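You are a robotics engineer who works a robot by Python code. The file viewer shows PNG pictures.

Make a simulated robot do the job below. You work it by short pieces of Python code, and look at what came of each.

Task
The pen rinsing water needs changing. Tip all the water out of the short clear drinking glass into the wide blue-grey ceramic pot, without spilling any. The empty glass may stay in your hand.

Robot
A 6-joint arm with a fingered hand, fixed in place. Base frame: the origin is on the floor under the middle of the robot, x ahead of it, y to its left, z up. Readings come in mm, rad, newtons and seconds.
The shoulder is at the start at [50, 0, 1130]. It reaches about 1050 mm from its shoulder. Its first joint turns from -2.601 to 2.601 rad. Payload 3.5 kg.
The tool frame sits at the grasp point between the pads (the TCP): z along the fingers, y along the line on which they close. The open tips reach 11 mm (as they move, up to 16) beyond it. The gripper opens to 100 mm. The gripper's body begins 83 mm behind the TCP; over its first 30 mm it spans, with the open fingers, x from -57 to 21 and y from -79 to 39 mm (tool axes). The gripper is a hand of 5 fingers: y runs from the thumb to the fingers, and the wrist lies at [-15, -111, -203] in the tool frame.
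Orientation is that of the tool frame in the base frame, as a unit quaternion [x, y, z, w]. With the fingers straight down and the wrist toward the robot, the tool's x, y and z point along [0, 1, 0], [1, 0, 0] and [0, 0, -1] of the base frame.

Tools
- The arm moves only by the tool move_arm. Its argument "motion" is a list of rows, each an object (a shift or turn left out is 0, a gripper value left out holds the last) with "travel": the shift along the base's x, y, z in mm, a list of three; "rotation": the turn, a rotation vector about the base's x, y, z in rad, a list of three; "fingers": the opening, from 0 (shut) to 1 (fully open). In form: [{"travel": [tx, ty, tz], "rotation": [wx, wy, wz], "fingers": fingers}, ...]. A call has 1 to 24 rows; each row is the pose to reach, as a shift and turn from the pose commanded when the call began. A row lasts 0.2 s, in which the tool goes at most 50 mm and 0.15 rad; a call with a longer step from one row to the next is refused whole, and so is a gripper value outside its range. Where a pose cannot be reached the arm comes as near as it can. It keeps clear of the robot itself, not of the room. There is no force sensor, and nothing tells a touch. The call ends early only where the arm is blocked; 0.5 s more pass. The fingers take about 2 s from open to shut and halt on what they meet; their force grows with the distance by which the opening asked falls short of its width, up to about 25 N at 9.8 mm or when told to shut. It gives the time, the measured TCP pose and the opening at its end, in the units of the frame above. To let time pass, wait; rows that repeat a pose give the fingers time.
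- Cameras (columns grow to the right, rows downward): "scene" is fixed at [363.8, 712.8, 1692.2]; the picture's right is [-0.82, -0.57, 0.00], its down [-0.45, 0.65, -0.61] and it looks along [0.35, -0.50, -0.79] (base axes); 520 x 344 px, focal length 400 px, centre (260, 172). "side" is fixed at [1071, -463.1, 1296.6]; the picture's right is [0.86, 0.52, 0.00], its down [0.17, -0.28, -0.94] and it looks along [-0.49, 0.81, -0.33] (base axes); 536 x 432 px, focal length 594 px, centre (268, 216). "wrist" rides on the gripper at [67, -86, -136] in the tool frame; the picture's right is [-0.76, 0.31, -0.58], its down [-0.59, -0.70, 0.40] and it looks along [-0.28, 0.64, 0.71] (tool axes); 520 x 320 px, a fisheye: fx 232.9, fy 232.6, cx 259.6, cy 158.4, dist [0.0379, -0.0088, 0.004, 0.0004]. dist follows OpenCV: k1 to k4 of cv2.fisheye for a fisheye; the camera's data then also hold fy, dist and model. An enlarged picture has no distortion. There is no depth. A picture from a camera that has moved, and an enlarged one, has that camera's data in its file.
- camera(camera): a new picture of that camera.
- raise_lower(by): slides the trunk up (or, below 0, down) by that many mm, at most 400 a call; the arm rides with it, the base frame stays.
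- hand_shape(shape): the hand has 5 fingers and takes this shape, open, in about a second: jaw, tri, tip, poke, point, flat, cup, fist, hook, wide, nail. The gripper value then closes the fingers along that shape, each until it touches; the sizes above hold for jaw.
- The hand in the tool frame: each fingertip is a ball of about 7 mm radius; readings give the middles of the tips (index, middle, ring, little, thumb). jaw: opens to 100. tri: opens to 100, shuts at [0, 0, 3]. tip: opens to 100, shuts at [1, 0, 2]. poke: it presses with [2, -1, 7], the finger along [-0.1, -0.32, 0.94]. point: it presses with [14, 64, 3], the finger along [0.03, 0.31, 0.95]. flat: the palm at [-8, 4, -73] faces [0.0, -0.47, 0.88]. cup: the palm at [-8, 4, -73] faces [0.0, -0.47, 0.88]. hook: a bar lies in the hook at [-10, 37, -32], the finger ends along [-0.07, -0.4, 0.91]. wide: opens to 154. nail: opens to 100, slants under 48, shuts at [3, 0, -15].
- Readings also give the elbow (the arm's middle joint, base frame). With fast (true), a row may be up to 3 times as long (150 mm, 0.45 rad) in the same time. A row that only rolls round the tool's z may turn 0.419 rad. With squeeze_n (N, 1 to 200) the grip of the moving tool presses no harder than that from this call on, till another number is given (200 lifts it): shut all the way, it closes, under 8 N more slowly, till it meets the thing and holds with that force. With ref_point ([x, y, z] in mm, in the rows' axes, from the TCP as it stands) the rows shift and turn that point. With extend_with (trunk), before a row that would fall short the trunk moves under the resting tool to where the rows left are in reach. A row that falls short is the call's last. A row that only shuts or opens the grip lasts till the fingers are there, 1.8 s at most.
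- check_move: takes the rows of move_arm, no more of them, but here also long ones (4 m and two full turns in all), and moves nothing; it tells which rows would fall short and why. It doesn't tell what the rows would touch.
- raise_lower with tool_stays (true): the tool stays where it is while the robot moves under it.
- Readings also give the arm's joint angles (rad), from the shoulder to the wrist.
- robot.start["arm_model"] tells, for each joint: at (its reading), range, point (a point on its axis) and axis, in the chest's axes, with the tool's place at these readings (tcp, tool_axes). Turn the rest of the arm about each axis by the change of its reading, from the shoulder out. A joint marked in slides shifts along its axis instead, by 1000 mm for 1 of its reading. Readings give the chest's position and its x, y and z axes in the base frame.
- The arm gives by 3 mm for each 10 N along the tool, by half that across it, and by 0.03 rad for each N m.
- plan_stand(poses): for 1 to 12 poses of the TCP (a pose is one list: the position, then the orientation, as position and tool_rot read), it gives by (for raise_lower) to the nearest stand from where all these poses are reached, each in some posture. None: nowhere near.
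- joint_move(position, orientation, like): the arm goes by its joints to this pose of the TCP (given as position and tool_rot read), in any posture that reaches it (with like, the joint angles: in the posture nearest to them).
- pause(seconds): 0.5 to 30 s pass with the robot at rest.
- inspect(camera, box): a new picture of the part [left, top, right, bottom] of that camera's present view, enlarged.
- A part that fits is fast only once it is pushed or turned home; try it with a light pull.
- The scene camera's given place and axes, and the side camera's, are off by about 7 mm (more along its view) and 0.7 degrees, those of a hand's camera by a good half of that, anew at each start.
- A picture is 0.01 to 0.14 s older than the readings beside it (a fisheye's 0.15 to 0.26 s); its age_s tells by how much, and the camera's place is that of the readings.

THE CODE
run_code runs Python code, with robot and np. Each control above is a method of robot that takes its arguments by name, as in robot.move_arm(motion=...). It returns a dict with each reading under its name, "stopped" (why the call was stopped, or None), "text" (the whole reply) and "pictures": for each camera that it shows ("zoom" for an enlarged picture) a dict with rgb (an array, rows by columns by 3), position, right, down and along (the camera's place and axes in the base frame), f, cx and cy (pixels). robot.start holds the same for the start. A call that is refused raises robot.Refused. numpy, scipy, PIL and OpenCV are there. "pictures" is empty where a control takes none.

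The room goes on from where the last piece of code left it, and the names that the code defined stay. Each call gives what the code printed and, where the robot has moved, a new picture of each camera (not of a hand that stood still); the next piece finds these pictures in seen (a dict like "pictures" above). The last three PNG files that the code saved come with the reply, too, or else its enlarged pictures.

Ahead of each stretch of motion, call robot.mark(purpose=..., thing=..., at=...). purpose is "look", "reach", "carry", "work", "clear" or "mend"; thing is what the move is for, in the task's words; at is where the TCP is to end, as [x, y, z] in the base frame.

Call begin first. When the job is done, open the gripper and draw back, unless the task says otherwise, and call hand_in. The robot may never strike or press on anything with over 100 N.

Request:
begin()

```text
The code runs in /workdir/runs/start0.
time: 0.0
position: [581.3, -172.7, 1116.9]
tool_rot: [0.707, 0.707, 0.001, 0.001]
opening: 99.9
shape: jaw
fingertips: [[6.4, 55.3, 0.2], [-10.8, 56.6, 4.1], [-27.4, 56.3, 0.1], [-42.7, 52.6, -21.4], [0.0, -58.4, 3.2]]
joint angles: [0.419, 1.96, 0.0, 0.017, 0.253, -1.365, -0.396]
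elbow: [387.7, -150.1, 1279.0]
trunk travel left (down, up): [-625.0, 85.0]
chest position: [-1.4, -0.0, 1129.7]
chest axes: [[1.0, 0.0004, 0.0009], [-0.0004, 1.0, -0.0003], [-0.0009, 0.0003, 1.0]]
at 0 s; pictures: scene, wrist, side
```

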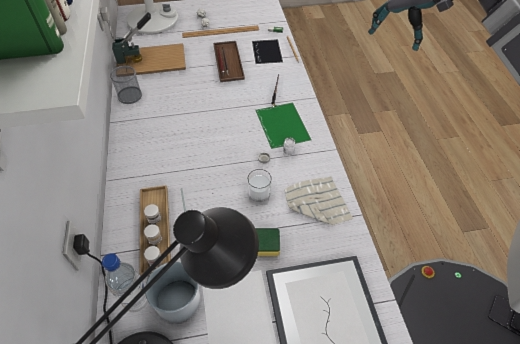

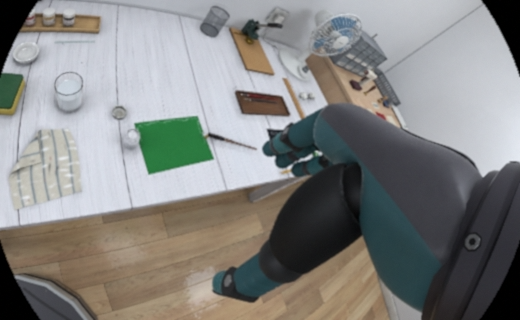

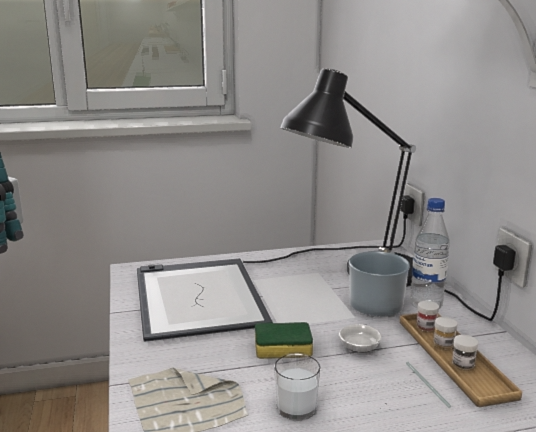

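```python
import pprint
s=robot.start
for k,v in s.items():
    if k!='pictures': print(k, v)
for k,p in s['pictures'].items():
    print(k,{a:(b if a!='rgb' else b.shape) for a,b in p.items()})
from PIL import Image
z1=robot.inspect(camera='side',box=[250,330,350,430])['pictures']['zoom']
z2=robot.inspect(camera='side',box=[320,220,440,340])['pictures']['zoom']
z3=robot.inspect(camera='scene',box=[220,145,300,225])['pictures']['zoom']
for z in (z1,z2,z3): print({a:(b if a!='rgb' else b.shape) for a,b in z.items()})
```

```text
stopped None
text time: 0.0
position: [581.3, -172.7, 1116.9]
tool_rot: [0.707, 0.707, 0.001, 0.001]
opening: 99.9
shape: jaw
fingertips: [[6.4, 55.3, 0.2], [-10.8, 56.6, 4.1], [-27.4, 56.3, 0.1], [-42.7, 52.6, -21.4], [0.0, -58.4, 3.2]]
joint angles: [0.419, 1.96, 0.0, 0.017, 0.253, -1.365, -0.396]
elbow: [387.7, -150.1, 1279.0]
trunk travel left (down, up): [-625.0, 85.0]
chest position: [-1.4, -0.0, 1129.7]
chest axes: [[1.0, 0.0004, 0.0009], [-0.0004, 1.0, -0.0003], [-0.0009, 0.0003, 1.0]]
time 0.0
position [581.3, -172.7, 1116.9]
tool_rot [0.707, 0.707, 0.001, 0.001]
opening 99.9
shape jaw
fingertips [[6.4, 55.3, 0.2], [-10.8, 56.6, 4.1], [-27.4, 56.3, 0.1], [-42.7, 52.6, -21.4], [0.0, -58.4, 3.2]]
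joint angles [0.419, 1.96, 0.0, 0.017, 0.253, -1.365, -0.396]
elbow [387.7, -150.1, 1279.0]
trunk travel left (down, up) [-625.0, 85.0]
chest position [-1.4, -0.0, 1129.7]
chest axes [[1.0, 0.0004, 0.0009], [-0.0004, 1.0, -0.0003], [-0.0009, 0.0003, 1.0]]
arm_model {'at': [0.41958, 1.96053, 0.0, 0.01833, 0.25325, -1.36432, -0.39549], 'range': [[-2.56563, 2.56563], [0.66323, 2.40855], [0.0, 0.0], [0.0, 0.33161], [-2.86234, 2.86234], [-2.00713, 2.00713], [-3.00197, 3.00197]], 'point': [[50.9, -0.3, -129.7], [51.0, -0.3, 0.3], [355.2, -136.0, 136.7], [387.6, -150.4, 151.2], [387.6, -150.4, 151.2], [472.1, -188.1, 189.1], [511.2, -188.1, 137.2]], 'axis': [[-0.0009, 0.0003, -1.0], [-0.4073, -0.9133, 0.0001], [0.0, 0.0, 0.0], [0.8451, -0.3769, 0.3791], [0.8451, -0.3769, 0.3791], [-0.3076, -0.9229, -0.2317], [0.6011, 0.0003, -0.7992]], 'slides': [False, False, False, True, False, False, False], 'tcp': [583.1, -173.0, -13.9], 'tool_axes': [[-0.0003, 1.0, 0.0002], [1.0, 0.0003, -0.0009], [-0.0009, 0.0002, -1.0]]}
scene {'position': array([ 363.8,  712.8, 1692.2]), 'right': array([-0.8221, -0.5694,  0.    ]), 'down': array([-0.4506,  0.6505, -0.6114]), 'along': array([ 0.3482, -0.5026, -0.7913]), 'f': 399.9, 'cx': 260.0, 'cy': 172.0, 'age_s': 0.108, 'rgb': (344, 520, 3)}
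wrist {'position': array([ 495.9, -105.4, 1253.4]), 'right': array([ 0.3062, -0.756 ,  0.5786]), 'down': array([-0.702 , -0.5898, -0.3992]), 'along': array([ 0.643 , -0.2839, -0.7113]), 'f': 232.9, 'cx': 259.6, 'cy': 158.4, 'fy': 232.6, 'dist': array([ 0.0379, -0.0088,  0.004 ,  0.0004]), 'model': 'fisheye', 'age_s': 0.169, 'rgb': (320, 520, 3)}
side {'position': array([1071. , -463.1, 1296.6]), 'right': array([0.8553, 0.5181, 0.    ]), 'down': array([ 0.1701, -0.2808, -0.9446]), 'along': array([-0.4893,  0.8079, -0.3283]), 'f': 593.5, 'cx': 268.0, 'cy': 216.0, 'age_s': 0.105, 'rgb': (432, 536, 3)}
{'position': array([1071. , -463.1, 1296.6]), 'right': array([0.8553, 0.5181, 0.    ]), 'down': array([ 0.1701, -0.2808, -0.9446]), 'along': array([-0.4893,  0.8079, -0.3283]), 'f': 2563.7, 'cx': 129.8, 'cy': -492.5, 'age_s': 0.105, 'rgb': (432, 536, 3)}
{'position': array([1071. , -463.1, 1296.6]), 'right': array([0.8553, 0.5181, 0.    ]), 'down': array([ 0.1701, -0.2808, -0.9446]), 'along': array([-0.4893,  0.8079, -0.3283]), 'f': 2136.4, 'cx': -135.2, 'cy': -14.4, 'age_s': 0.105, 'rgb': (432, 536, 3)}
{'position': array([ 363.8,  712.8, 1692.2]), 'right': array([-0.8221, -0.5694,  0.    ]), 'down': array([-0.4506,  0.6505, -0.6114]), 'along': array([ 0.3482, -0.5026, -0.7913]), 'f': 1719.7, 'cx': 260.0, 'cy': 116.1, 'age_s': 0.108, 'rgb': (344, 520, 3)}
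at 0 s; pictures: 002_zoom.png, 003_zoom.png, 004_zoom.png
```

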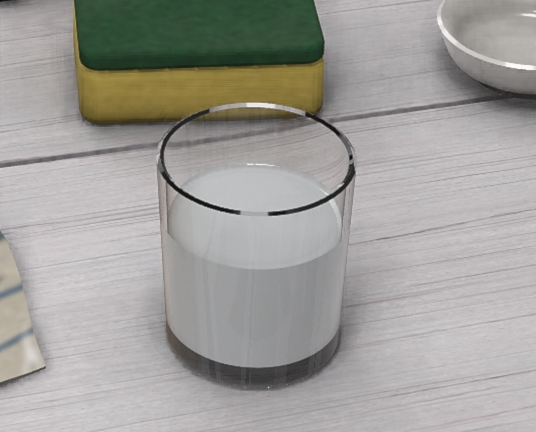

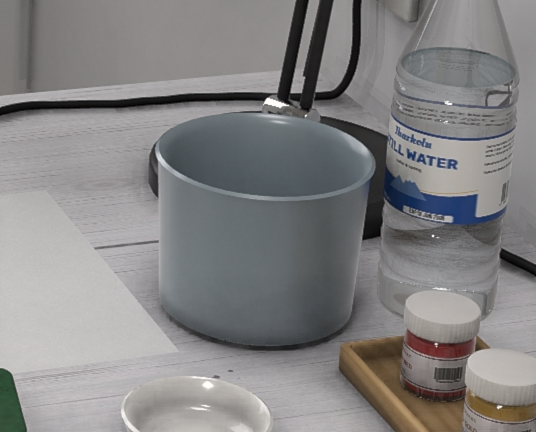

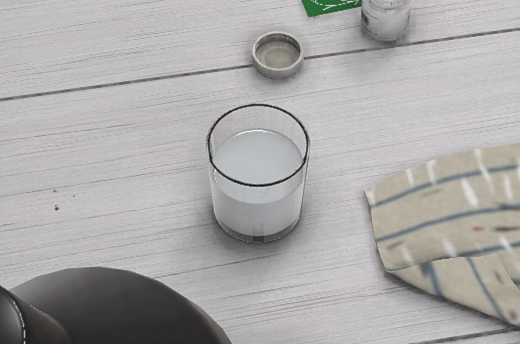

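```python
z4=robot.inspect(camera='scene',box=[130,250,220,340])['pictures']['zoom']
z5=robot.inspect(camera='scene',box=[150,190,280,300])['pictures']['zoom']
z6=robot.inspect(camera='side',box=[270,55,430,185])['pictures']['zoom']
for z in (z4,z5,z6): print({a:(b if a!='rgb' else b.shape) for a,b in z.items() if a in('f','cx','cy')})
```

```text
{'f': 1528.6, 'cx': 584.9, 'cy': -298.1}
{'f': 1250.7, 'cx': 400.7, 'cy': -56.3}
{'f': 1972.1, 'cx': -4.5, 'cy': 535.0}
at 0 s; pictures: 005_zoom.png, 006_zoom.png, 007_zoom.png
```

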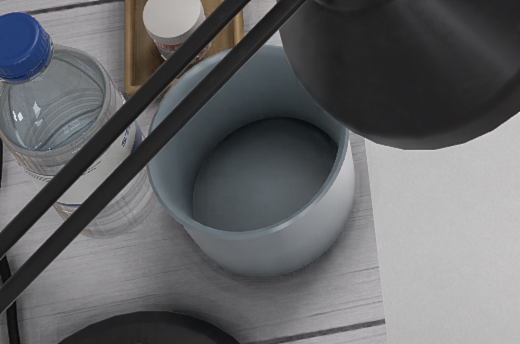

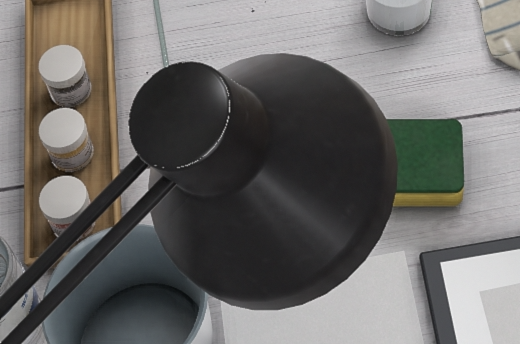

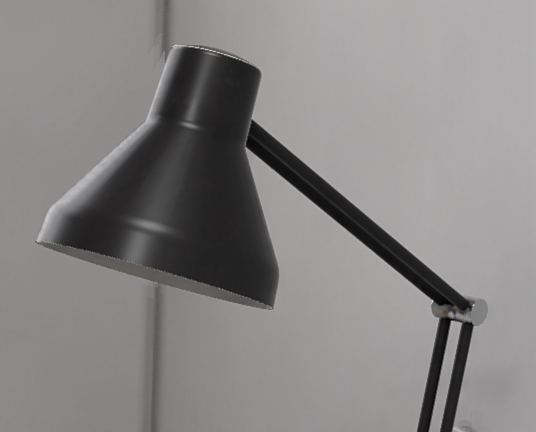

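```python
import cv2
from scipy.optimize import least_squares
from scipy.spatial.transform import Rotation as R
P0=s['pictures']
def ray(c,u,v):
    if c.get('model')=='fisheye':
        K=np.array([[c['f'],0,c['cx']],[0,c['fy'],c['cy']],[0,0,1]])
        x,y=cv2.fisheye.undistortPoints(np.array([[[u,v]]],float),K,np.array(c['dist']))[0,0]
    else:
        x,y=(u-c['cx'])/c['f'],(v-c['cy'])/c['f']
    d=np.array(c['along'])+x*np.array(c['right'])+y*np.array(c['down'])
    return np.array(c['position'],float),d/np.linalg.norm(d)
def proj(c,P):
    P=np.atleast_2d(P)-np.array(c['position'])
    X=np.stack([P@c['right'],P@c['down'],P@c['along']],1)
    if c.get('model')=='fisheye':
        r=np.hypot(X[:,0],X[:,1]);th=np.arctan2(r,X[:,2]);k=c['dist']
        td=th*(1+k[0]*th**2+k[1]*th**4+k[2]*th**6+k[3]*th**8)
        return np.stack([c['f']*td*X[:,0]/r+c['cx'],c['fy']*td*X[:,1]/r+c['cy']],1)
    return np.stack([c['f']*X[:,0]/X[:,2]+c['cx'],c['f']*X[:,1]/X[:,2]+c['cy']],1)
def tri(*obs):
    A=np.zeros((3,3));b=np.zeros(3);rs=[]
    for c,u,v in obs:
        o,d=ray(c,u,v);M=np.eye(3)-np.outer(d,d);A+=M;b+=M@o;rs.append((o,M))
    p=np.linalg.solve(A,b)
    return p.round(1),[round(float(np.linalg.norm(M@(p-o))),1) for o,M in rs]
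def onz(c,u,v,z):
    o,d=ray(c,u,v);return (o+d*(z-o[2])/d[2]).round(1)
print('glass rim',tri((z1,257,158),(z3,258.5,144.5)), tri((z1,257,158),(z3,258.5,144.5),(P0['wrist'],68,84)))
print('glass bottom',tri((z1,253,335),(z3,257.5,205)))
print('water',tri((z1,255,217),(z3,258.5,167)))
print('pot rim',tri((z2,265.5,156),(z4,249,141)))
print('pot bottom',tri((z2,256,304),(z4,269,197)))
print('lamp top',tri((z6,218,55),(z5,180,114)))
print('lamp mouth',tri((z6,155,275),(z5,272,185)))
print('bottle cap',tri((P0['side'],436,200),(z4,16,40)))
print('sponge corner',tri((z1,324,43),(z5,398,120)))
for n in P0:
    Image.fromarray(P0[n]['rgb']).resize((P0[n]['rgb'].shape[1]*2,P0[n]['rgb'].shape[0]*2),Image.LANCZOS).save(f'big_{n}.png')
```

```text
glass rim (array([733.8, 177.3, 820.2]), [1.7, 1.7]) (array([728.4, 182.5, 819.4]), [3.5, 7.3, 8.1])
glass bottom (array([734.5, 176.7, 751.8]), [2.3, 2.3])
water (array([733.3, 177.9, 797.1]), [1.8, 1.8])
pot rim (array([714.2, 543.3, 837.6]), [2.7, 2.7])
pot bottom (array([714.9, 545.2, 749.1]), [3.8, 3.8])
lamp top (array([ 609.5,  533.1, 1192.1]), [1.2, 1.2])
lamp mouth (array([ 595.3,  496.2, 1076.9]), [2.7, 2.7])
bottle cap (array([796.2, 596.7, 964.6]), [2.8, 2.8])
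sponge corner (array([676.5, 296.5, 783.5]), [17.8, 17.8])
at 0 s; pictures: big_scene.png, big_wrist.png, big_side.png
```

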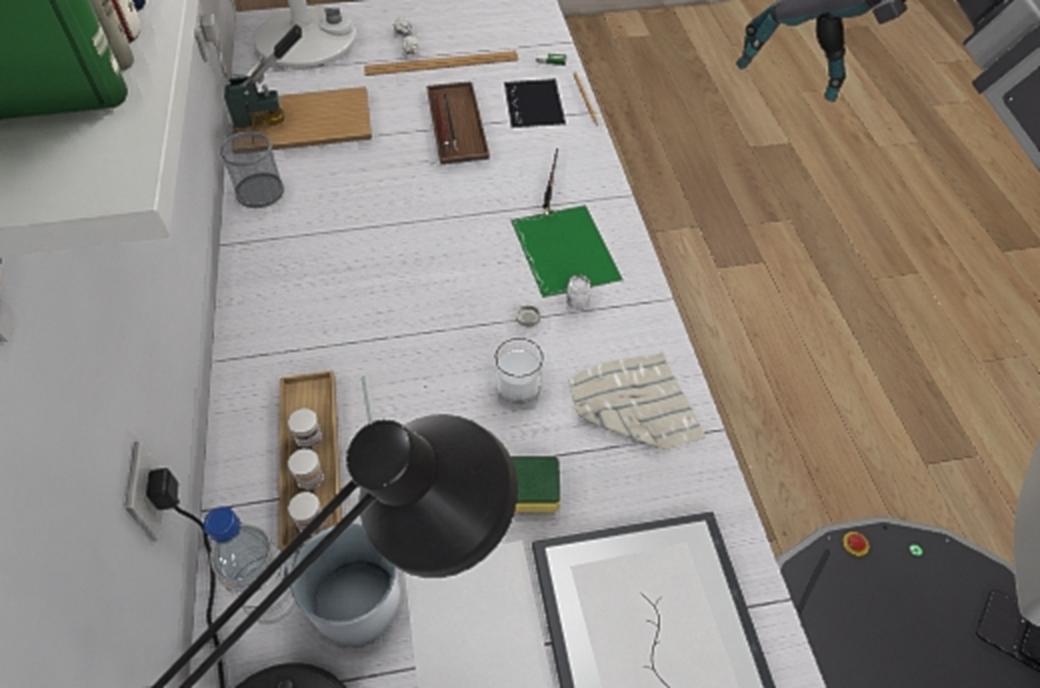

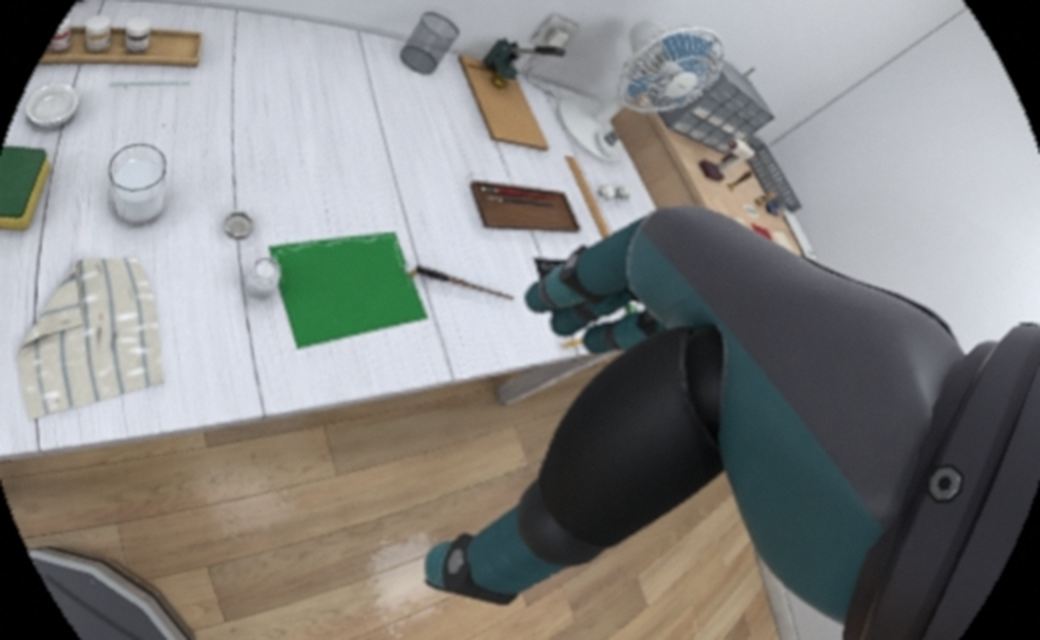

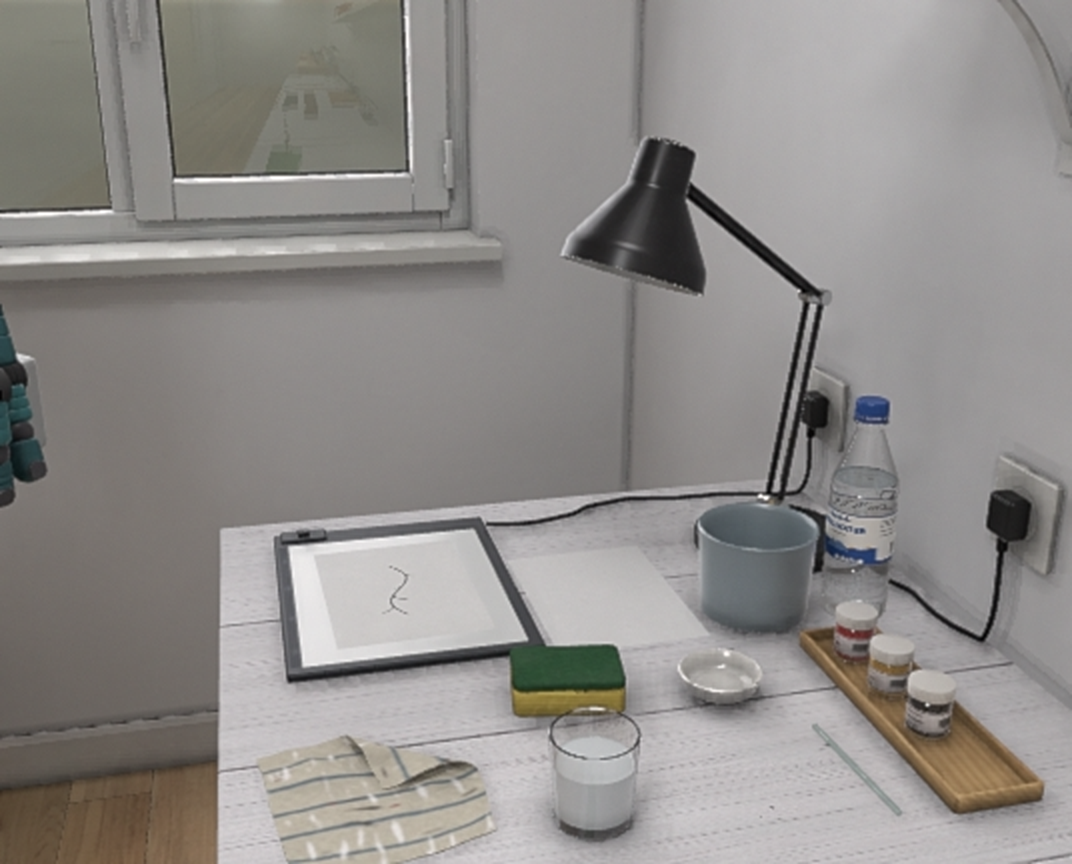

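```python
w1=robot.inspect(camera='wrist',box=[10,30,150,150])['pictures']['zoom']
z7=robot.inspect(camera='scene',box=[355,0,465,65])['pictures']['zoom']
z8=robot.inspect(camera='side',box=[0,150,110,260])['pictures']['zoom']
for z in (w1,z7,z8): print({a:(b if a!='rgb' else b.shape) for a,b in z.items()})
sc=P0['scene'];sd=P0['side']
for n,(u,v) in dict(jar=(289.5,151),cap=(264,158),cloth1=(285,191),cloth2=(332,177),cloth3=(352,218),cloth4=(332,224),sponge1=(279,255),edge1=(280,0),edge2=(410,344),wall1=(110,130),wall2=(100,290),tray1=(140,190),tray2=(166,187),pad1=(267,272),pad2=(357,258)).items():
    print(n,onz(sc,u,v,750))
for n,(u,v) in dict(dish=(360,342),sp1=(257,357),sp2=(312,356),j1=(427,329),j2=(445,348),j3=(464,366),tray_a=(401,322),pad1=(272,323),pad2=(144,339),lampbase=(385,262)).items():
    print(n,onz(sd,u,v,750))
```

```text
{'position': array([ 495.9, -105.4, 1253.4]), 'right': array([ 0.3062, -0.756 ,  0.5786]), 'down': array([-0.702 , -0.5898, -0.3992]), 'along': array([ 0.643 , -0.2839, -0.7113]), 'f': 246.9, 'cx': 529.4, 'cy': 529.4, 'age_s': 0.169, 'rgb': (520, 520, 3)}
{'position': array([ 363.8,  712.8, 1692.2]), 'right': array([-0.8221, -0.5694,  0.    ]), 'down': array([-0.4506,  0.6505, -0.6114]), 'along': array([ 0.3482, -0.5026, -0.7913]), 'f': 1890.6, 'cx': -449.1, 'cy': 813.1, 'age_s': 0.108, 'rgb': (344, 520, 3)}
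{'position': array([1071. , -463.1, 1296.6]), 'right': array([0.8553, 0.5181, 0.    ]), 'down': array([ 0.1701, -0.2808, -0.9446]), 'along': array([-0.4893,  0.8079, -0.3283]), 'f': 2330.7, 'cx': 1052.5, 'cy': 259.2, 'age_s': 0.105, 'rgb': (432, 536, 3)}
jar [750.   -5.5 750. ]
cap [799.2  62.9 750. ]
cloth1 [680.1 130.2 750. ]
cloth2 [593.2   8.8 750. ]
cloth3 [481.1 101.8 750. ]
cloth4 [517.  149.6 750. ]
sponge1 [585.1 307.8 750. ]
edge1 [1257.1 -733.2  750. ]
edge2 [226.2 322.8 750. ]
wall1 [1275.9  249.7  750. ]
wall2 [891.4 632.5 750. ]
tray1 [1025.   364.8  750. ]
tray2 [970.8 314.3 750. ]
pad1 [584.5 363.6 750. ]
pad2 [416.8 201.4 750. ]
dish [739.6 393.3 750. ]
sp1 [611.4 260.4 750. ]
sp2 [688.4 310.6 750. ]
j1 [826.  497.7 750. ]
j2 [871.6 450.6 750. ]
j3 [913.1 412.2 750. ]
tray_a [777.1 497.9 750. ]
pad1 [574.5 370.9 750. ]
pad2 [411.  205.9 750. ]
lampbase [652.4 746.2 750. ]
at 0 s; pictures: 008_zoom.png, 009_zoom.png, 010_zoom.png
```

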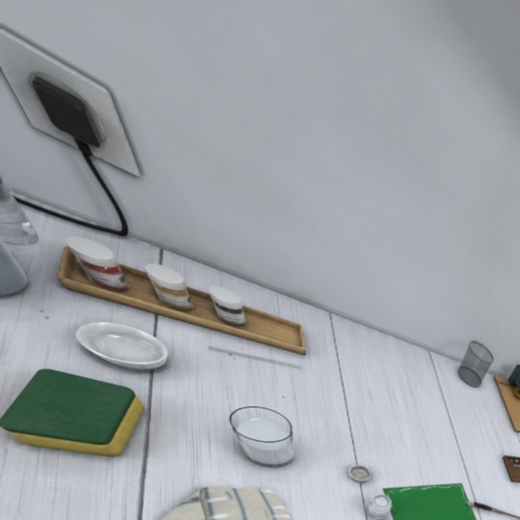

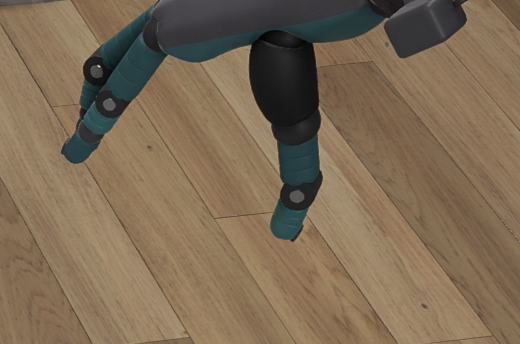

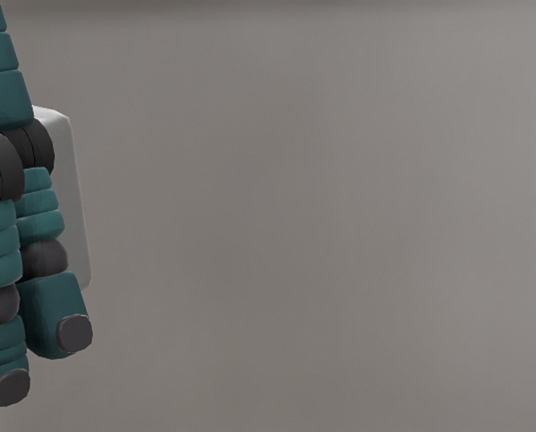

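```python
Rt=R.from_quat(s['tool_rot']).as_matrix();p=np.array(s['position'])
tips=np.array(s['fingertips'])@Rt.T+p
print(tips)
print('scene',proj(z7,tips)); print('side',proj(z8,tips)); print('wrist',proj(P0['wrist'],tips))
a1=robot.inspect(camera='scene',box=[125,175,215,265])['pictures']['zoom']
a2=robot.inspect(camera='side',box=[390,290,536,420])['pictures']['zoom']
a3=robot.inspect(camera='scene',box=[240,160,380,290])['pictures']['zoom']
```

```text
[[ 636.6003445  -166.3        1116.85643613]
 [ 637.91137181 -183.5        1112.96012924]
 [ 637.60005762 -200.1        1116.95926458]
 [ 633.83925218 -215.4        1138.44871181]
 [ 522.90928599 -172.7        1113.53480804]]
scene [[ 77.41717742 159.43115861]
 [ 87.43727916 149.67121166]
 [102.92599507 128.46054242]
 [131.14274119  80.67318556]
 [287.52914659 233.27278237]]
side [[  59.91155643  316.41594006]
 [  -2.96104551  358.80420691]
 [ -77.50986796  365.81041576]
 [-175.87641222  286.58422915]
 [-265.54598035  251.53512411]]
wrist [[271.08852869 148.9379472 ]
 [282.74589841 161.04646123]
 [298.28097899 170.02859855]
 [325.87071354 174.06027218]
 [225.51315168 278.09408284]]
at 0 s; pictures: 011_zoom.png, 012_zoom.png, 013_zoom.png
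```

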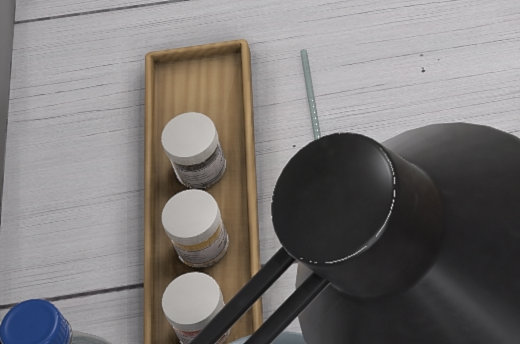

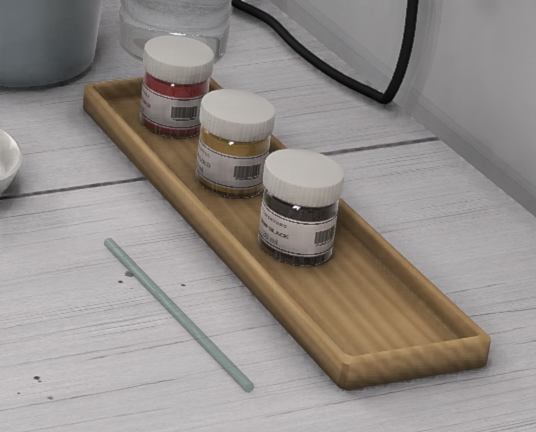

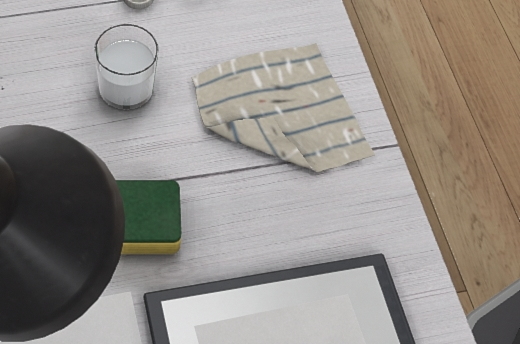

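```python
a4=robot.inspect(camera='side',box=[120,290,320,432])['pictures']['zoom']
a5=robot.inspect(camera='wrist',box=[50,60,110,120])['pictures']['zoom']
a6=robot.inspect(camera='scene',box=[245,95,325,175])['pictures']['zoom']
print({a:(b if a!='rgb' else b.shape) for a,b in a5.items()})
```

```text
{'position': array([ 495.9, -105.4, 1253.4]), 'right': array([ 0.3062, -0.756 ,  0.5786]), 'down': array([-0.702 , -0.5898, -0.3992]), 'along': array([ 0.643 , -0.2839, -0.7113]), 'f': 923.7, 'cx': 1204.7, 'cy': 631.0, 'age_s': 0.169, 'rgb': (520, 520, 3)}
at 0 s; pictures: 014_zoom.png, 015_zoom.png, 016_zoom.png
```

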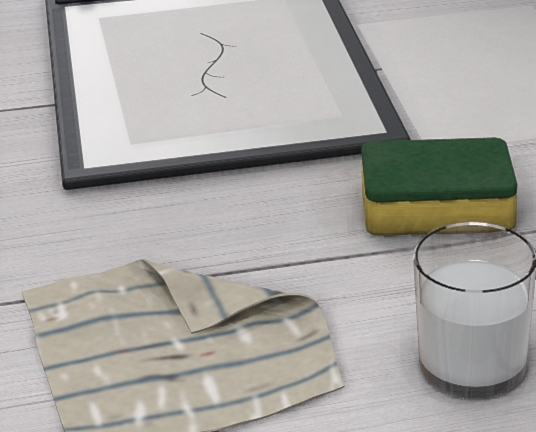

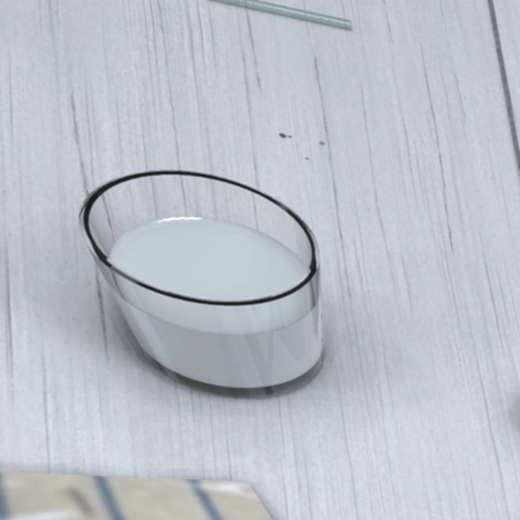

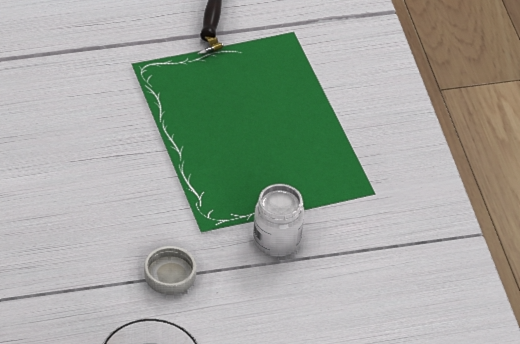

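```python
wr=P0['wrist']
def cam(c,d):
    c=dict(c);M=R.from_rotvec(d[3:6]).as_matrix()
    c['position']=np.array(c['position'])+d[:3]
    for k in('right','down','along'): c[k]=M@np.array(c[k])
    return c
S,D,W=0,1,2
LM={ # name:(height over the table or None, obs)
'spot':(0,[(S,a1,423,70),(D,a2,37,378),(W,a5,284,135),(S,z3,56,208)]),
'spot2':(0,[(S,a1,421,55),(D,a2,49,397),(W,a5,322,143)]),
'rod':(2.5,[(S,a1,304.5,51),(D,a2,249,387),(W,a5,351,25)]),
'black':(None,[(S,a1,189,134),(D,a2,304,168),(W,w1,226,295)]),
'yellow':(None,[(S,a1,190.5,212),(D,a2,238,105),(W,w1,165,274)]),
'red':(None,[(S,a1,191,295),(D,a2,179,50),(W,w1,92,249)]),
'rim':(None,[(D,z1,257,158),(S,z3,258.5,144.5),(W,a5,200,237)]),
'cl1':(2,[(S,a3,193,79),(D,a4,344,386),(W,a5,252,483)]),
'cl2':(2,[(S,a3,374,154),(D,a4,24,290),(W,wr,16,209)]),
'pad':(None,[(S,a3,383,255),(D,a4,63,181)]),
'pot':(None,[(D,z2,265.5,156),(S,z4,249,141)]),
'lamp':(None,[(D,z6,218,55),(S,z5,180,114)]),
'g1':(0,[(S,a6,132,64),(W,wr,197.5,116.5)]),
'g2':(0,[(S,a6,294,32),(W,wr,213.5,158.5)]),
'g3':(0,[(S,a6,375,193),(W,wr,148.5,173.5)]),
'g4':(0,[(S,a6,202,232),(W,wr,134.5,123.5)]),
}
names=list(LM)
X0=np.array([tri(*[o[1:] for o in LM[n][1]])[0] for n in names])
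def res(x):
    d=x[:18].reshape(3,6);zt=x[18];X=x[19:].reshape(-1,3);r=[]
    for i,sg in enumerate([(5,.008),(5,.008),(2.8,.005)]):
        r+=list(d[i,:3]/sg[0])+list(d[i,3:]/sg[1])
    for n,Xi in zip(names,X):
        h,obs=LM[n]
        if h is not None: r.append((Xi[2]-zt-h)/0.7)
        for ci,c,u,v in obs:
            sg=0.8 if c is wr else 2.0
            r+=list((proj(cam(c,d[ci]),Xi)[0]-[u,v])/sg)
    r+=list((proj(cam(z7,d[0]),tips[0])[0]-[75,153])/4)
    r+=list((proj(cam(z7,d[0]),tips[4])[0]-[286,228])/4)
    r+=list((proj(cam(z8,d[1]),tips[0])[0]-[57,335])/8)
    return np.array(r)
o=least_squares(res,np.r_[np.zeros(18),750,X0.ravel()],loss='soft_l1',x_scale='jac')
dc=o.x[:18].reshape(3,6);zt=o.x[18];X=o.x[19:].reshape(-1,3)
np.set_printoptions(suppress=True,precision=3,linewidth=150)
print(dc,zt,np.abs(o.fun).max(),np.sqrt((o.fun**2).mean()))
for n,Xi in zip(names,X):print(n,Xi.round(1))
cov=np.linalg.inv(o.jac.T@o.jac);sdv=np.sqrt(np.diag(cov));print(sdv[18],sdv[19+18:19+21])
```

```text
[[-1.534  1.391 -0.648 -0.     0.008  0.004]
 [-1.609  2.642  3.256  0.002 -0.001  0.002]
 [ 1.395 -1.446  0.741  0.002 -0.001 -0.007]] 751.5062790608488 2.0756401174940606 0.37888684087081415
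spot [835.8 260.8 751.5]
spot2 [845.2 250.6 751.5]
rod [918.5 299.7 754.1]
black [908.3 417.4 800.5]
yellow [864.3 461.  801.2]
red [821.  503.9 801.6]
rim [726.4 185.7 820.1]
cl1 [677.  131.2 753.2]
cl2 [471.7 105.3 753.6]
pad [412.3 203.9 758.5]
pot [707.2 548.2 840.3]
lamp [ 603.   538.1 1196.1]
g1 [933.8 -86.6 751.4]
g2 [ 849.8 -189.5  751.6]
g3 [709.7 -77.8 751.6]
g4 [792.5  25.8 751.5]
3.269808308329407 [2.604 2.49  2.974]
at 0 s; pictures: none, as the robot has not moved
```

```python
def circ(c,r,n=90,ax=None):
    t=np.linspace(0,2*np.pi,n);P=np.stack([r*np.cos(t),r*np.sin(t),0*t],1)
    if ax is not None: P=P@ax.T
    return P+np.array(c)
def overlay(c,curves,name,k=2):
    im=cv2.resize(np.ascontiguousarray(c['rgb']),None,fx=k,fy=k,interpolation=cv2.INTER_CUBIC)
    for cu in curves:
        q=proj(c,cu)*k
        for a in q:
            if np.all(np.abs(a)<1e4): cv2.circle(im,(int(a[0]),int(a[1])),1,(255,0,0),-1)
    if name: Image.fromarray(im).save(name)
    return im
G=np.array([726.4,185.7])
gl=[circ([*G,820.3],31.8),circ([*G,zt-2],28.6),circ([*G,797],29)]
overlay(cam(z1,dc[1]),gl,'o1.png')
PT=np.array([707.2,548.2])
po=[circ([*PT,840.3],57.3),circ([*PT,zt],53)]
overlay(cam(z2,dc[1]),po,'o2.png');overlay(cam(z4,dc[0]),po,'o3.png')
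```

```text
at 0 s; pictures: o1.png, o2.png, o3.png
```

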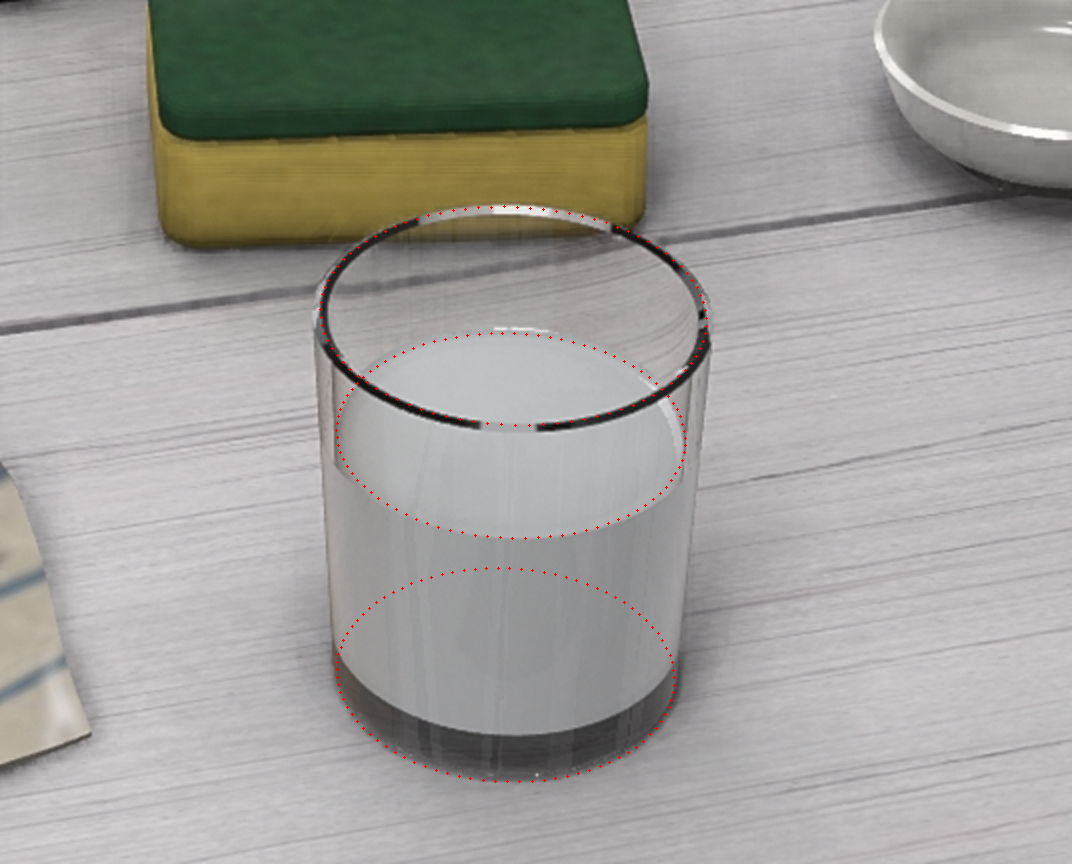

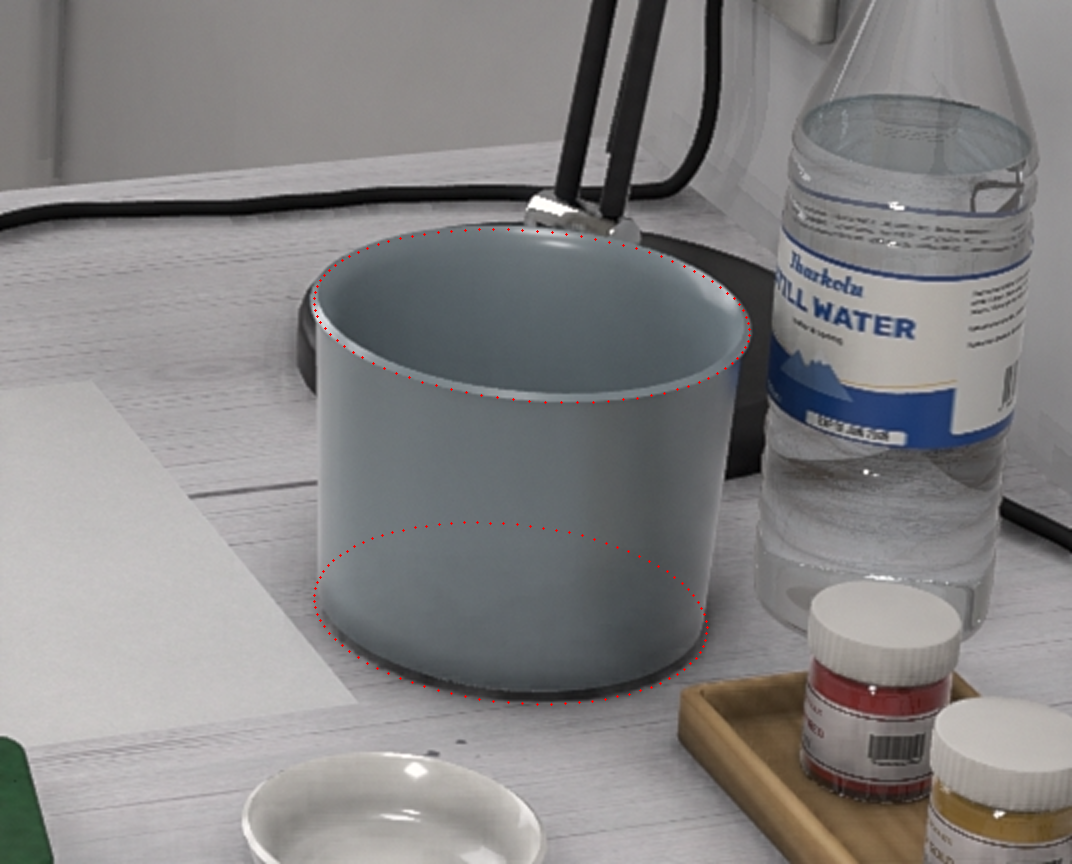

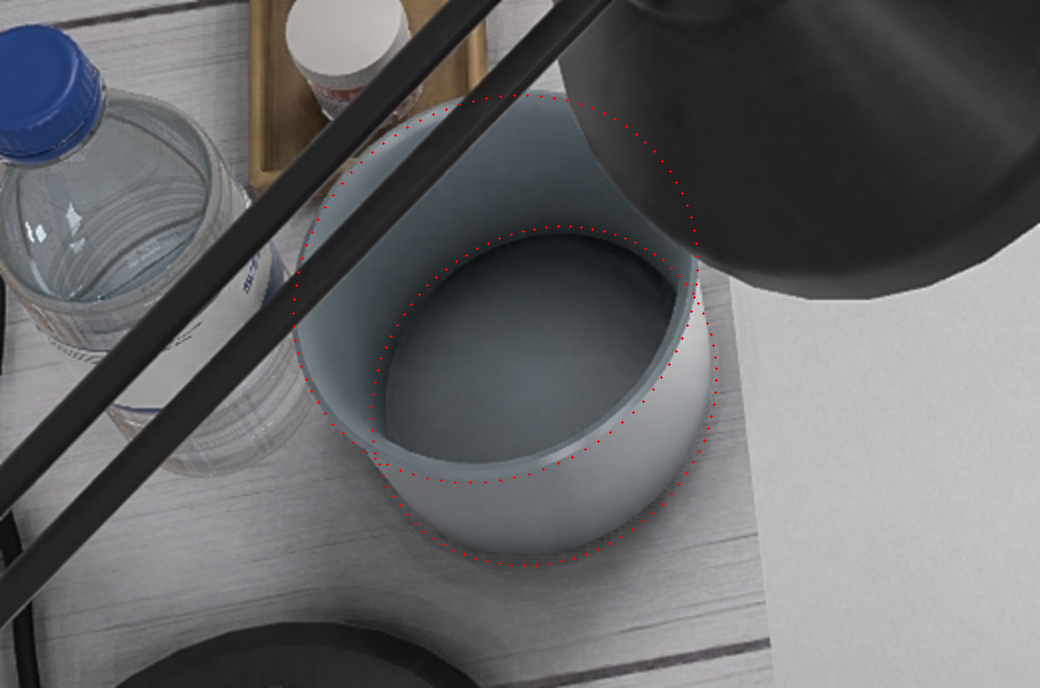

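```python
am=s['arm_model'];q0=np.array(am['at']);AX=np.array(am['axis']);PTS=np.array(am['point']);RNG=np.array(am['range'])
CH=np.array(s['chest position']);CA=np.array(s['chest axes']).T
def fk(q,full=False):
    M=np.eye(3);t=np.zeros(3);pts=[]
    for i in range(7):
        pts.append(CH+CA@(M@PTS[i]+t))
        if i==2: continue
        d=q[i]-q0[i]
        if am['slides'][i]: t=t+M@AX[i]*1000*d
        else:
            Ri=R.from_rotvec(AX[i]/np.linalg.norm(AX[i])*d).as_matrix()
            t=t+M@(PTS[i]-Ri@PTS[i]);M=M@Ri
    p=CH+CA@(M@np.array(am['tcp'])+t);Ro=CA@M@np.array(am['tool_axes']).T
    return (p,Ro,np.array(pts)) if full else (p,Ro)
idx=[0,1,3,4,5,6]
def ik(p,Ro,qs):
    def f(x):
        q=np.zeros(7);q[idx]=x;a,b=fk(q)
        return np.r_[(a-p)/200,R.from_matrix(b@Ro.T).as_rotvec()]
    o=least_squares(f,np.array(qs)[idx]);q=np.zeros(7);q[idx]=o.x
    return q
print(fk(q0))
def graspR(az,t,roll):
    az,t,roll=np.radians([az,t,roll])
    B=np.array([[0,0,1],[0,-1,0],[1,0,0]],float).T  # x up, y right, z ahead
    return R.from_euler('z',az).as_matrix()@R.from_euler('x',-roll).as_matrix()@R.from_euler('y',t).as_matrix()@B
AZ=32;Rg=graspR(AZ,21,3);print(Rg)
fdir=np.array([np.cos(np.radians(AZ)),np.sin(np.radians(AZ)),0])
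Gb=np.array([*G,750.])
pg=Gb+[0,0,50]+5*fdir
qg=ik(pg,Rg,[-.3,1.1,0,.08,1.2,.6,.3]);print('grasp',pg,qg)
pp=pg-75*fdir+[0,0,38]
qp=ik(pp,Rg,qg);print('pre',pp,qp)
for u in np.linspace(0,1,11):
    a,b,c=fk(q0+(qp-q0)*u,True);print(round(u,1),a.round(),c[5].round())
T=np.array(s['fingertips']);print((T@Rg.T+pg-Gb).round(1))
# thumb and finger joints from the start pictures
for n,ob in dict(th_ip=((297,197),(229,281)),th_mid=((296,128),(277,262)),th_base=((281,45),(352,185)),ix_pip=((109,104),(288,134)),ix_mcp=((152,35),(322,130))).items():
    P_,e=tri((cam(z7,dc[0]),*ob[0]),(cam(wr,dc[2]),*ob[1]));print(n,(Rt.T@(P_-p)).round(),e)
```

```text
(array([ 581.782, -172.771, 1116.377]), array([[-0.001,  1.   , -0.   ],
       [ 1.   ,  0.001, -0.   ],
       [-0.   , -0.   , -1.   ]]))
[[ 0.278  0.529  0.802]
 [ 0.231 -0.847  0.479]
 [ 0.932  0.052 -0.358]]
grasp [730.64 188.35 800.  ] [-0.38   1.056  0.     0.084  1.184  0.538  0.316]
pre [667.037 148.606 838.   ] [-0.348  1.05   0.     0.001  1.139  0.515  0.35 ]
0.0 [ 582. -173. 1116.] [ 471. -188. 1319.]
0.1 [ 631. -123. 1090.] [ 497. -160. 1276.]
0.2 [ 670.  -72. 1067.] [ 517. -127. 1232.]
0.3 [ 699.  -21. 1044.] [ 531.  -92. 1187.]
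0.4 [ 718.   26. 1022.] [ 538.  -55. 1142.]
0.5 [729.  67. 999.] [ 538.  -17. 1098.]
0.6 [732. 100. 972.] [ 531.   20. 1054.]
0.7 [728. 125. 943.] [ 517.   55. 1011.]
0.8 [715. 142. 910.] [498.  88. 969.]
0.9 [695. 149. 875.] [472. 117. 929.]
1.0 [667. 149. 838.] [441. 142. 891.]
[[ 35.4 -42.6  58.8]
 [ 34.5 -45.8  41.4]
 [ 26.5 -51.3  27.4]
 [  3.  -62.   20.6]
 [-24.1  53.6  45.8]]
th_ip [  6. -61. -18.] [1.3, 1.3]
th_mid [  0. -48. -48.] [1.5, 1.5]
th_base [ 12. -29. -94.] [1.7, 1.7]
ix_pip [ 12.  44. -35.] [0.5, 0.5]
ix_mcp [  4.  33. -68.] [3.2, 3.2]
at 0 s; pictures: none, as the robot has not moved
```

```python
def seg(a,b,ra,rb,n=5): return [(*(np.array(a)+(np.array(b)-np.array(a))*u),ra+(rb-ra)*u) for u in np.linspace(0,1,n)]
H=[]
H+=seg((0,-38,6),(3,-46,-18),8,11)+seg((3,-46,-18),(0,-42,-48),11,13)+seg((0,-42,-48),(5,-29,-94),15,20)
for x,yt,zt_ in((7,38,4),(-11,38,6),(-28,38,2),(-45,25,-14)):
    H+=seg((x,yt,zt_),(x,42,-33+min(zt_,0)),8,10)+seg((x,42,-33+min(zt_,0)),(x,28,-70),10,12)
for x in(-38,-18,2): H+=seg((x,15,-85),(x,-45,-125),20,22)
H+=seg((-15,-72,-151),(-15,-111,-203),42,55)+[(70,-92,-143,32)]
H=np.array(H)
LMc=np.array([589,501,1080.]);Lax=np.array([14,37,116.]);Lax/=np.linalg.norm(Lax)
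Lb=np.linalg.svd(Lax[None])[2][[1,2,0]].T
LAMP=np.vstack([circ(LMc+Lax*h,r,60,Lb) for h,r in((0,67),(0,45),(0,20),(20,63),(45,45),(75,28),(120,26))])
BOT=np.vstack([circ([789,601,z],r,40) for z,r in[(z,33) for z in range(760,901,10)]+[(915,27),(930,20),(945,15),(965,15)]])
POT=np.vstack([circ([*PT,z],r,120) for z,r in((840,57.5),(840,54),(820,56),(800,55),(780,54))])
from scipy.spatial import cKDTree
TR={k:cKDTree(v) for k,v in dict(lamp=LAMP,bottle=BOT,pot=POT).items()}
GP=np.vstack([circ([0,0,h],29+3.3*h/71,40) for h in np.linspace(0,71,12)])
def Rz(a): return R.from_euler('z',a,degrees=True).as_matrix()
def hdir(a): return np.array([np.cos(np.radians(a)),np.sin(np.radians(a)),0])
# glass frame in the tool: origin at its foot, axes = base axes at the grasp
g_R=Rg.T.copy();g_p=Rg.T@(Gb-pg)
def pour_pose(th,lip,pd,lipaz):
    Rgl=R.from_rotvec(np.cross([0,0,1],hdir(pd))*np.radians(th)).as_matrix()@Rz(pd-lipaz)
    o=lip-Rgl@(hdir(lipaz)*31.5+[0,0,71])
    Ro=Rgl@g_R.T
    return o-Ro@g_p,Ro
def clear(p,Ro):
    Hs=H[:,:3]@Ro.T+p;Gs=(GP@g_R.T+g_p)@Ro.T+p
    return {k:(round((t.query(Hs)[0]-H[:,3]).min()),round(t.query(Gs)[0].min())) for k,t in TR.items()}
TH=[0,15,25,35,45,60,75,90,105,120]
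LZ=[926,922,917,910,902,887,874,866,863,863]
for pd,phi in((115,35),(110,30),(120,30),(112,42)):
    print('pd',pd,'phi',phi);q=qg
    for th,lz in zip(TH,LZ):
        p_,Ro=pour_pose(th,np.array([*PT,lz])-14*hdir(pd),pd,AZ+90-phi);q=ik(p_,Ro,q)
        print(th,p_.round(),q.round(2),clear(p_,Ro))
```

```text
pd 115 phi 35
0 [729. 511. 905.] [-0.69  1.3   0.    0.17  1.58  0.32 -0.19] {'lamp': (38, 147), 'bottle': (66, 49), 'pot': (30, 15)}
15 [731. 507. 909.] [-0.71  1.31  0.    0.17  1.55  0.4  -0.42] {'lamp': (38, 146), 'bottle': (70, 52), 'pot': (50, 17)}
25 [732. 506. 910.] [-0.72  1.32  0.    0.17  1.51  0.46 -0.54] {'lamp': (42, 144), 'bottle': (71, 52), 'pot': (52, 15)}
35 [732. 505. 909.] [-0.73  1.31  0.    0.18  1.45  0.51 -0.65] {'lamp': (51, 142), 'bottle': (70, 50), 'pot': (45, 13)}
45 [732. 505. 907.] [-0.75  1.31  0.    0.18  1.38  0.55 -0.76] {'lamp': (64, 141), 'bottle': (67, 47), 'pot': (39, 16)}
60 [731. 508. 901.] [-0.77  1.29  0.    0.19  1.27  0.62 -0.91] {'lamp': (89, 142), 'bottle': (59, 43), 'pot': (27, 21)}
75 [729. 512. 896.] [-0.79  1.27  0.    0.2   1.16  0.69 -1.06] {'lamp': (90, 145), 'bottle': (50, 40), 'pot': (19, 23)}
90 [726. 518. 895.] [-0.81  1.25  0.    0.21  1.06  0.74 -1.23] {'lamp': (92, 147), 'bottle': (42, 37), 'pot': (16, 27)}
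105 [722. 526. 896.] [-0.82  1.23  0.    0.21  0.96  0.77 -1.4 ] {'lamp': (85, 148), 'bottle': (35, 34), 'pot': (17, 33)}
120 [718. 534. 898.] [-0.84  1.22  0.    0.22  0.86  0.8  -1.58] {'lamp': (84, 135), 'bottle': (30, 32), 'pot': (20, 40)}
pd 110 phi 30
0 [726. 509. 905.] [-0.75  1.31  0.    0.18  1.63  0.55 -0.18] {'lamp': (34, 146), 'bottle': (68, 52), 'pot': (30, 15)}
15 [727. 505. 909.] [-0.76  1.31  0.    0.18  1.56  0.63 -0.37] {'lamp': (35, 144), 'bottle': (70, 55), 'pot': (49, 17)}
25 [728. 503. 910.] [-0.77  1.31  0.    0.18  1.5   0.68 -0.49] {'lamp': (40, 142), 'bottle': (71, 55), 'pot': (53, 15)}
35 [728. 503. 909.] [-0.78  1.3   0.    0.19  1.44  0.72 -0.6 ] {'lamp': (51, 140), 'bottle': (73, 53), 'pot': (46, 13)}
45 [728. 503. 908.] [-0.79  1.29  0.    0.19  1.37  0.76 -0.71] {'lamp': (67, 139), 'bottle': (75, 50), 'pot': (39, 16)}
60 [727. 506. 902.] [-0.81  1.27  0.    0.2   1.26  0.82 -0.86] {'lamp': (90, 141), 'bottle': (67, 47), 'pot': (27, 21)}
75 [726. 510. 897.] [-0.82  1.25  0.    0.21  1.15  0.86 -1.02] {'lamp': (93, 144), 'bottle': (57, 43), 'pot': (19, 23)}
90 [723. 517. 895.] [-0.83  1.23  0.    0.22  1.04  0.89 -1.19] {'lamp': (96, 146), 'bottle': (48, 39), 'pot': (14, 27)}
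105 [720. 525. 896.] [-0.84  1.21  0.    0.23  0.93  0.9  -1.37] {'lamp': (90, 147), 'bottle': (40, 35), 'pot': (15, 33)}
120 [717. 533. 899.] [-0.85  1.2   0.    0.23  0.83  0.9  -1.55] {'lamp': (88, 133), 'bottle': (33, 33), 'pot': (18, 40)}
pd 120 phi 30
0 [732. 513. 905.] [-0.69  1.3   0.    0.17  1.59  0.32 -0.2 ] {'lamp': (37, 148), 'bottle': (63, 45), 'pot': (30, 15)}
15 [735. 509. 909.] [-0.7   1.31  0.    0.18  1.48  0.4  -0.34] {'lamp': (40, 147), 'bottle': (67, 48), 'pot': (49, 17)}
25 [736. 508. 910.] [-0.71  1.31  0.    0.18  1.4   0.45 -0.43] {'lamp': (47, 146), 'bottle': (68, 48), 'pot': (53, 15)}
35 [736. 507. 909.] [-0.73  1.3   0.    0.18  1.31  0.5  -0.52] {'lamp': (58, 144), 'bottle': (68, 47), 'pot': (46, 13)}
45 [736. 508. 908.] [-0.74  1.29  0.    0.18  1.22  0.55 -0.6 ] {'lamp': (74, 143), 'bottle': (65, 44), 'pot': (39, 16)}
60 [734. 510. 902.] [-0.75  1.26  0.    0.19  1.08  0.62 -0.72] {'lamp': (93, 144), 'bottle': (58, 40), 'pot': (27, 21)}
75 [732. 514. 897.] [-0.77  1.24  0.    0.2   0.95  0.68 -0.86] {'lamp': (95, 146), 'bottle': (49, 37), 'pot': (19, 23)}
90 [728. 520. 895.] [-0.78  1.22  0.    0.21  0.83  0.72 -1.01] {'lamp': (98, 148), 'bottle': (42, 35), 'pot': (14, 27)}
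105 [724. 527. 896.] [-0.79  1.2   0.    0.21  0.71  0.75 -1.16] {'lamp': (93, 149), 'bottle': (36, 33), 'pot': (15, 33)}
120 [720. 535. 899.] [-0.8   1.19  0.    0.22  0.6   0.77 -1.32] {'lamp': (89, 137), 'bottle': (33, 32), 'pot': (18, 40)}
pd 112 phi 42
0 [726. 511. 905.] [-0.67  1.3   0.    0.17  1.55  0.23 -0.18] {'lamp': (42, 146), 'bottle': (65, 51), 'pot': (30, 15)}
15 [728. 506. 909.] [-0.68  1.32  0.    0.17  1.65  0.32 -0.54] {'lamp': (38, 145), 'bottle': (68, 54), 'pot': (50, 17)}
25 [729. 505. 910.] [-0.7   1.33  0.    0.17  1.65  0.38 -0.7 ] {'lamp': (37, 143), 'bottle': (69, 54), 'pot': (51, 15)}
35 [729. 504. 909.] [-0.72  1.34  0.    0.17  1.62  0.44 -0.84] {'lamp': (44, 141), 'bottle': (68, 51), 'pot': (45, 13)}
45 [729. 504. 907.] [-0.73  1.33  0.    0.17  1.58  0.49 -0.97] {'lamp': (54, 140), 'bottle': (65, 49), 'pot': (38, 16)}
60 [728. 507. 901.] [-0.76  1.32  0.    0.18  1.49  0.58 -1.13] {'lamp': (77, 141), 'bottle': (58, 45), 'pot': (27, 21)}
75 [726. 511. 896.] [-0.79  1.31  0.    0.2   1.4   0.66 -1.3 ] {'lamp': (85, 144), 'bottle': (49, 42), 'pot': (19, 23)}
90 [724. 517. 894.] [-0.82  1.29  0.    0.21  1.31  0.73 -1.47] {'lamp': (84, 147), 'bottle': (40, 38), 'pot': (17, 27)}
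105 [721. 525. 896.] [-0.85  1.27  0.    0.22  1.22  0.78 -1.65] {'lamp': (78, 148), 'bottle': (33, 35), 'pot': (20, 33)}
120 [717. 533. 898.] [-0.87  1.26  0.    0.23  1.12  0.82 -1.83] {'lamp': (78, 134), 'bottle': (27, 33), 'pot': (24, 40)}
at 0 s; pictures: none, as the robot has not moved
```

```python
pp=pg-64*fdir+[0,0,24]
qp=ik(pp,Rg,qg);print(pp,qp)
HO=H.copy()
HO[:15,1]-=np.clip((HO[:15,2]+94)/100,0,1)*21
HO[15:55,1]+=np.clip((HO[15:55,2]+70)/75,0,1)*20
HO[45:50,1]+=10
gt=cKDTree(GP+Gb);m=[]
for u in np.linspace(0,1,41):
    a,b=fk(q0+(qp-q0)*u);Hs=HO[:,:3]@b.T+a
    m.append(((gt.query(Hs)[0]-HO[:,3]).min(),(Hs[:,2]-HO[:,3]).min()))
m=np.array(m);print(m.min(0),m[-8:].round())
assert m[:,0].min()>15 and m[:,1].min()>775
quat=R.from_matrix(Rg).as_quat()
robot.mark(purpose='reach',thing='short clear drinking glass',at=pp.round().tolist())
r=robot.joint_move(position=pp.tolist(),orientation=quat.tolist(),like=qp.tolist());print(r['text'])
```

```text
[676.365 154.435 824.   ] [-0.354  1.036  0.     0.017  1.124  0.525  0.371]
[ 30.636 781.67 ] [[ 51. 857.]
 [ 44. 846.]
 [ 38. 835.]
 [ 33. 824.]
 [ 31. 814.]
 [ 31. 803.]
 [ 34. 792.]
 [ 39. 782.]]
time: 3.5
position: [676.3, 153.9, 824.3]
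tool_rot: [0.787, 0.242, 0.55, -0.136]
opening: 100.0
shape: jaw
fingertips: [[6.4, 55.3, 0.2], [-10.8, 56.6, 4.1], [-27.4, 56.3, 0.1], [-42.7, 54.2, -20.8], [0.0, -58.4, 3.2]]
joint angles: [-0.349, 1.037, 0.0, 0.016, 1.115, 0.518, 0.38]
elbow: [371.0, 114.9, 926.8]
trunk travel left (down, up): [-625.0, 85.0]
chest position: [-0.8, 2.3, 1129.4]
chest axes: [[1.0, 0.0, 0.0009], [0.0, 1.0, -0.001], [-0.0009, 0.001, 1.0]]
at 3 s; pictures: scene, wrist, side
```

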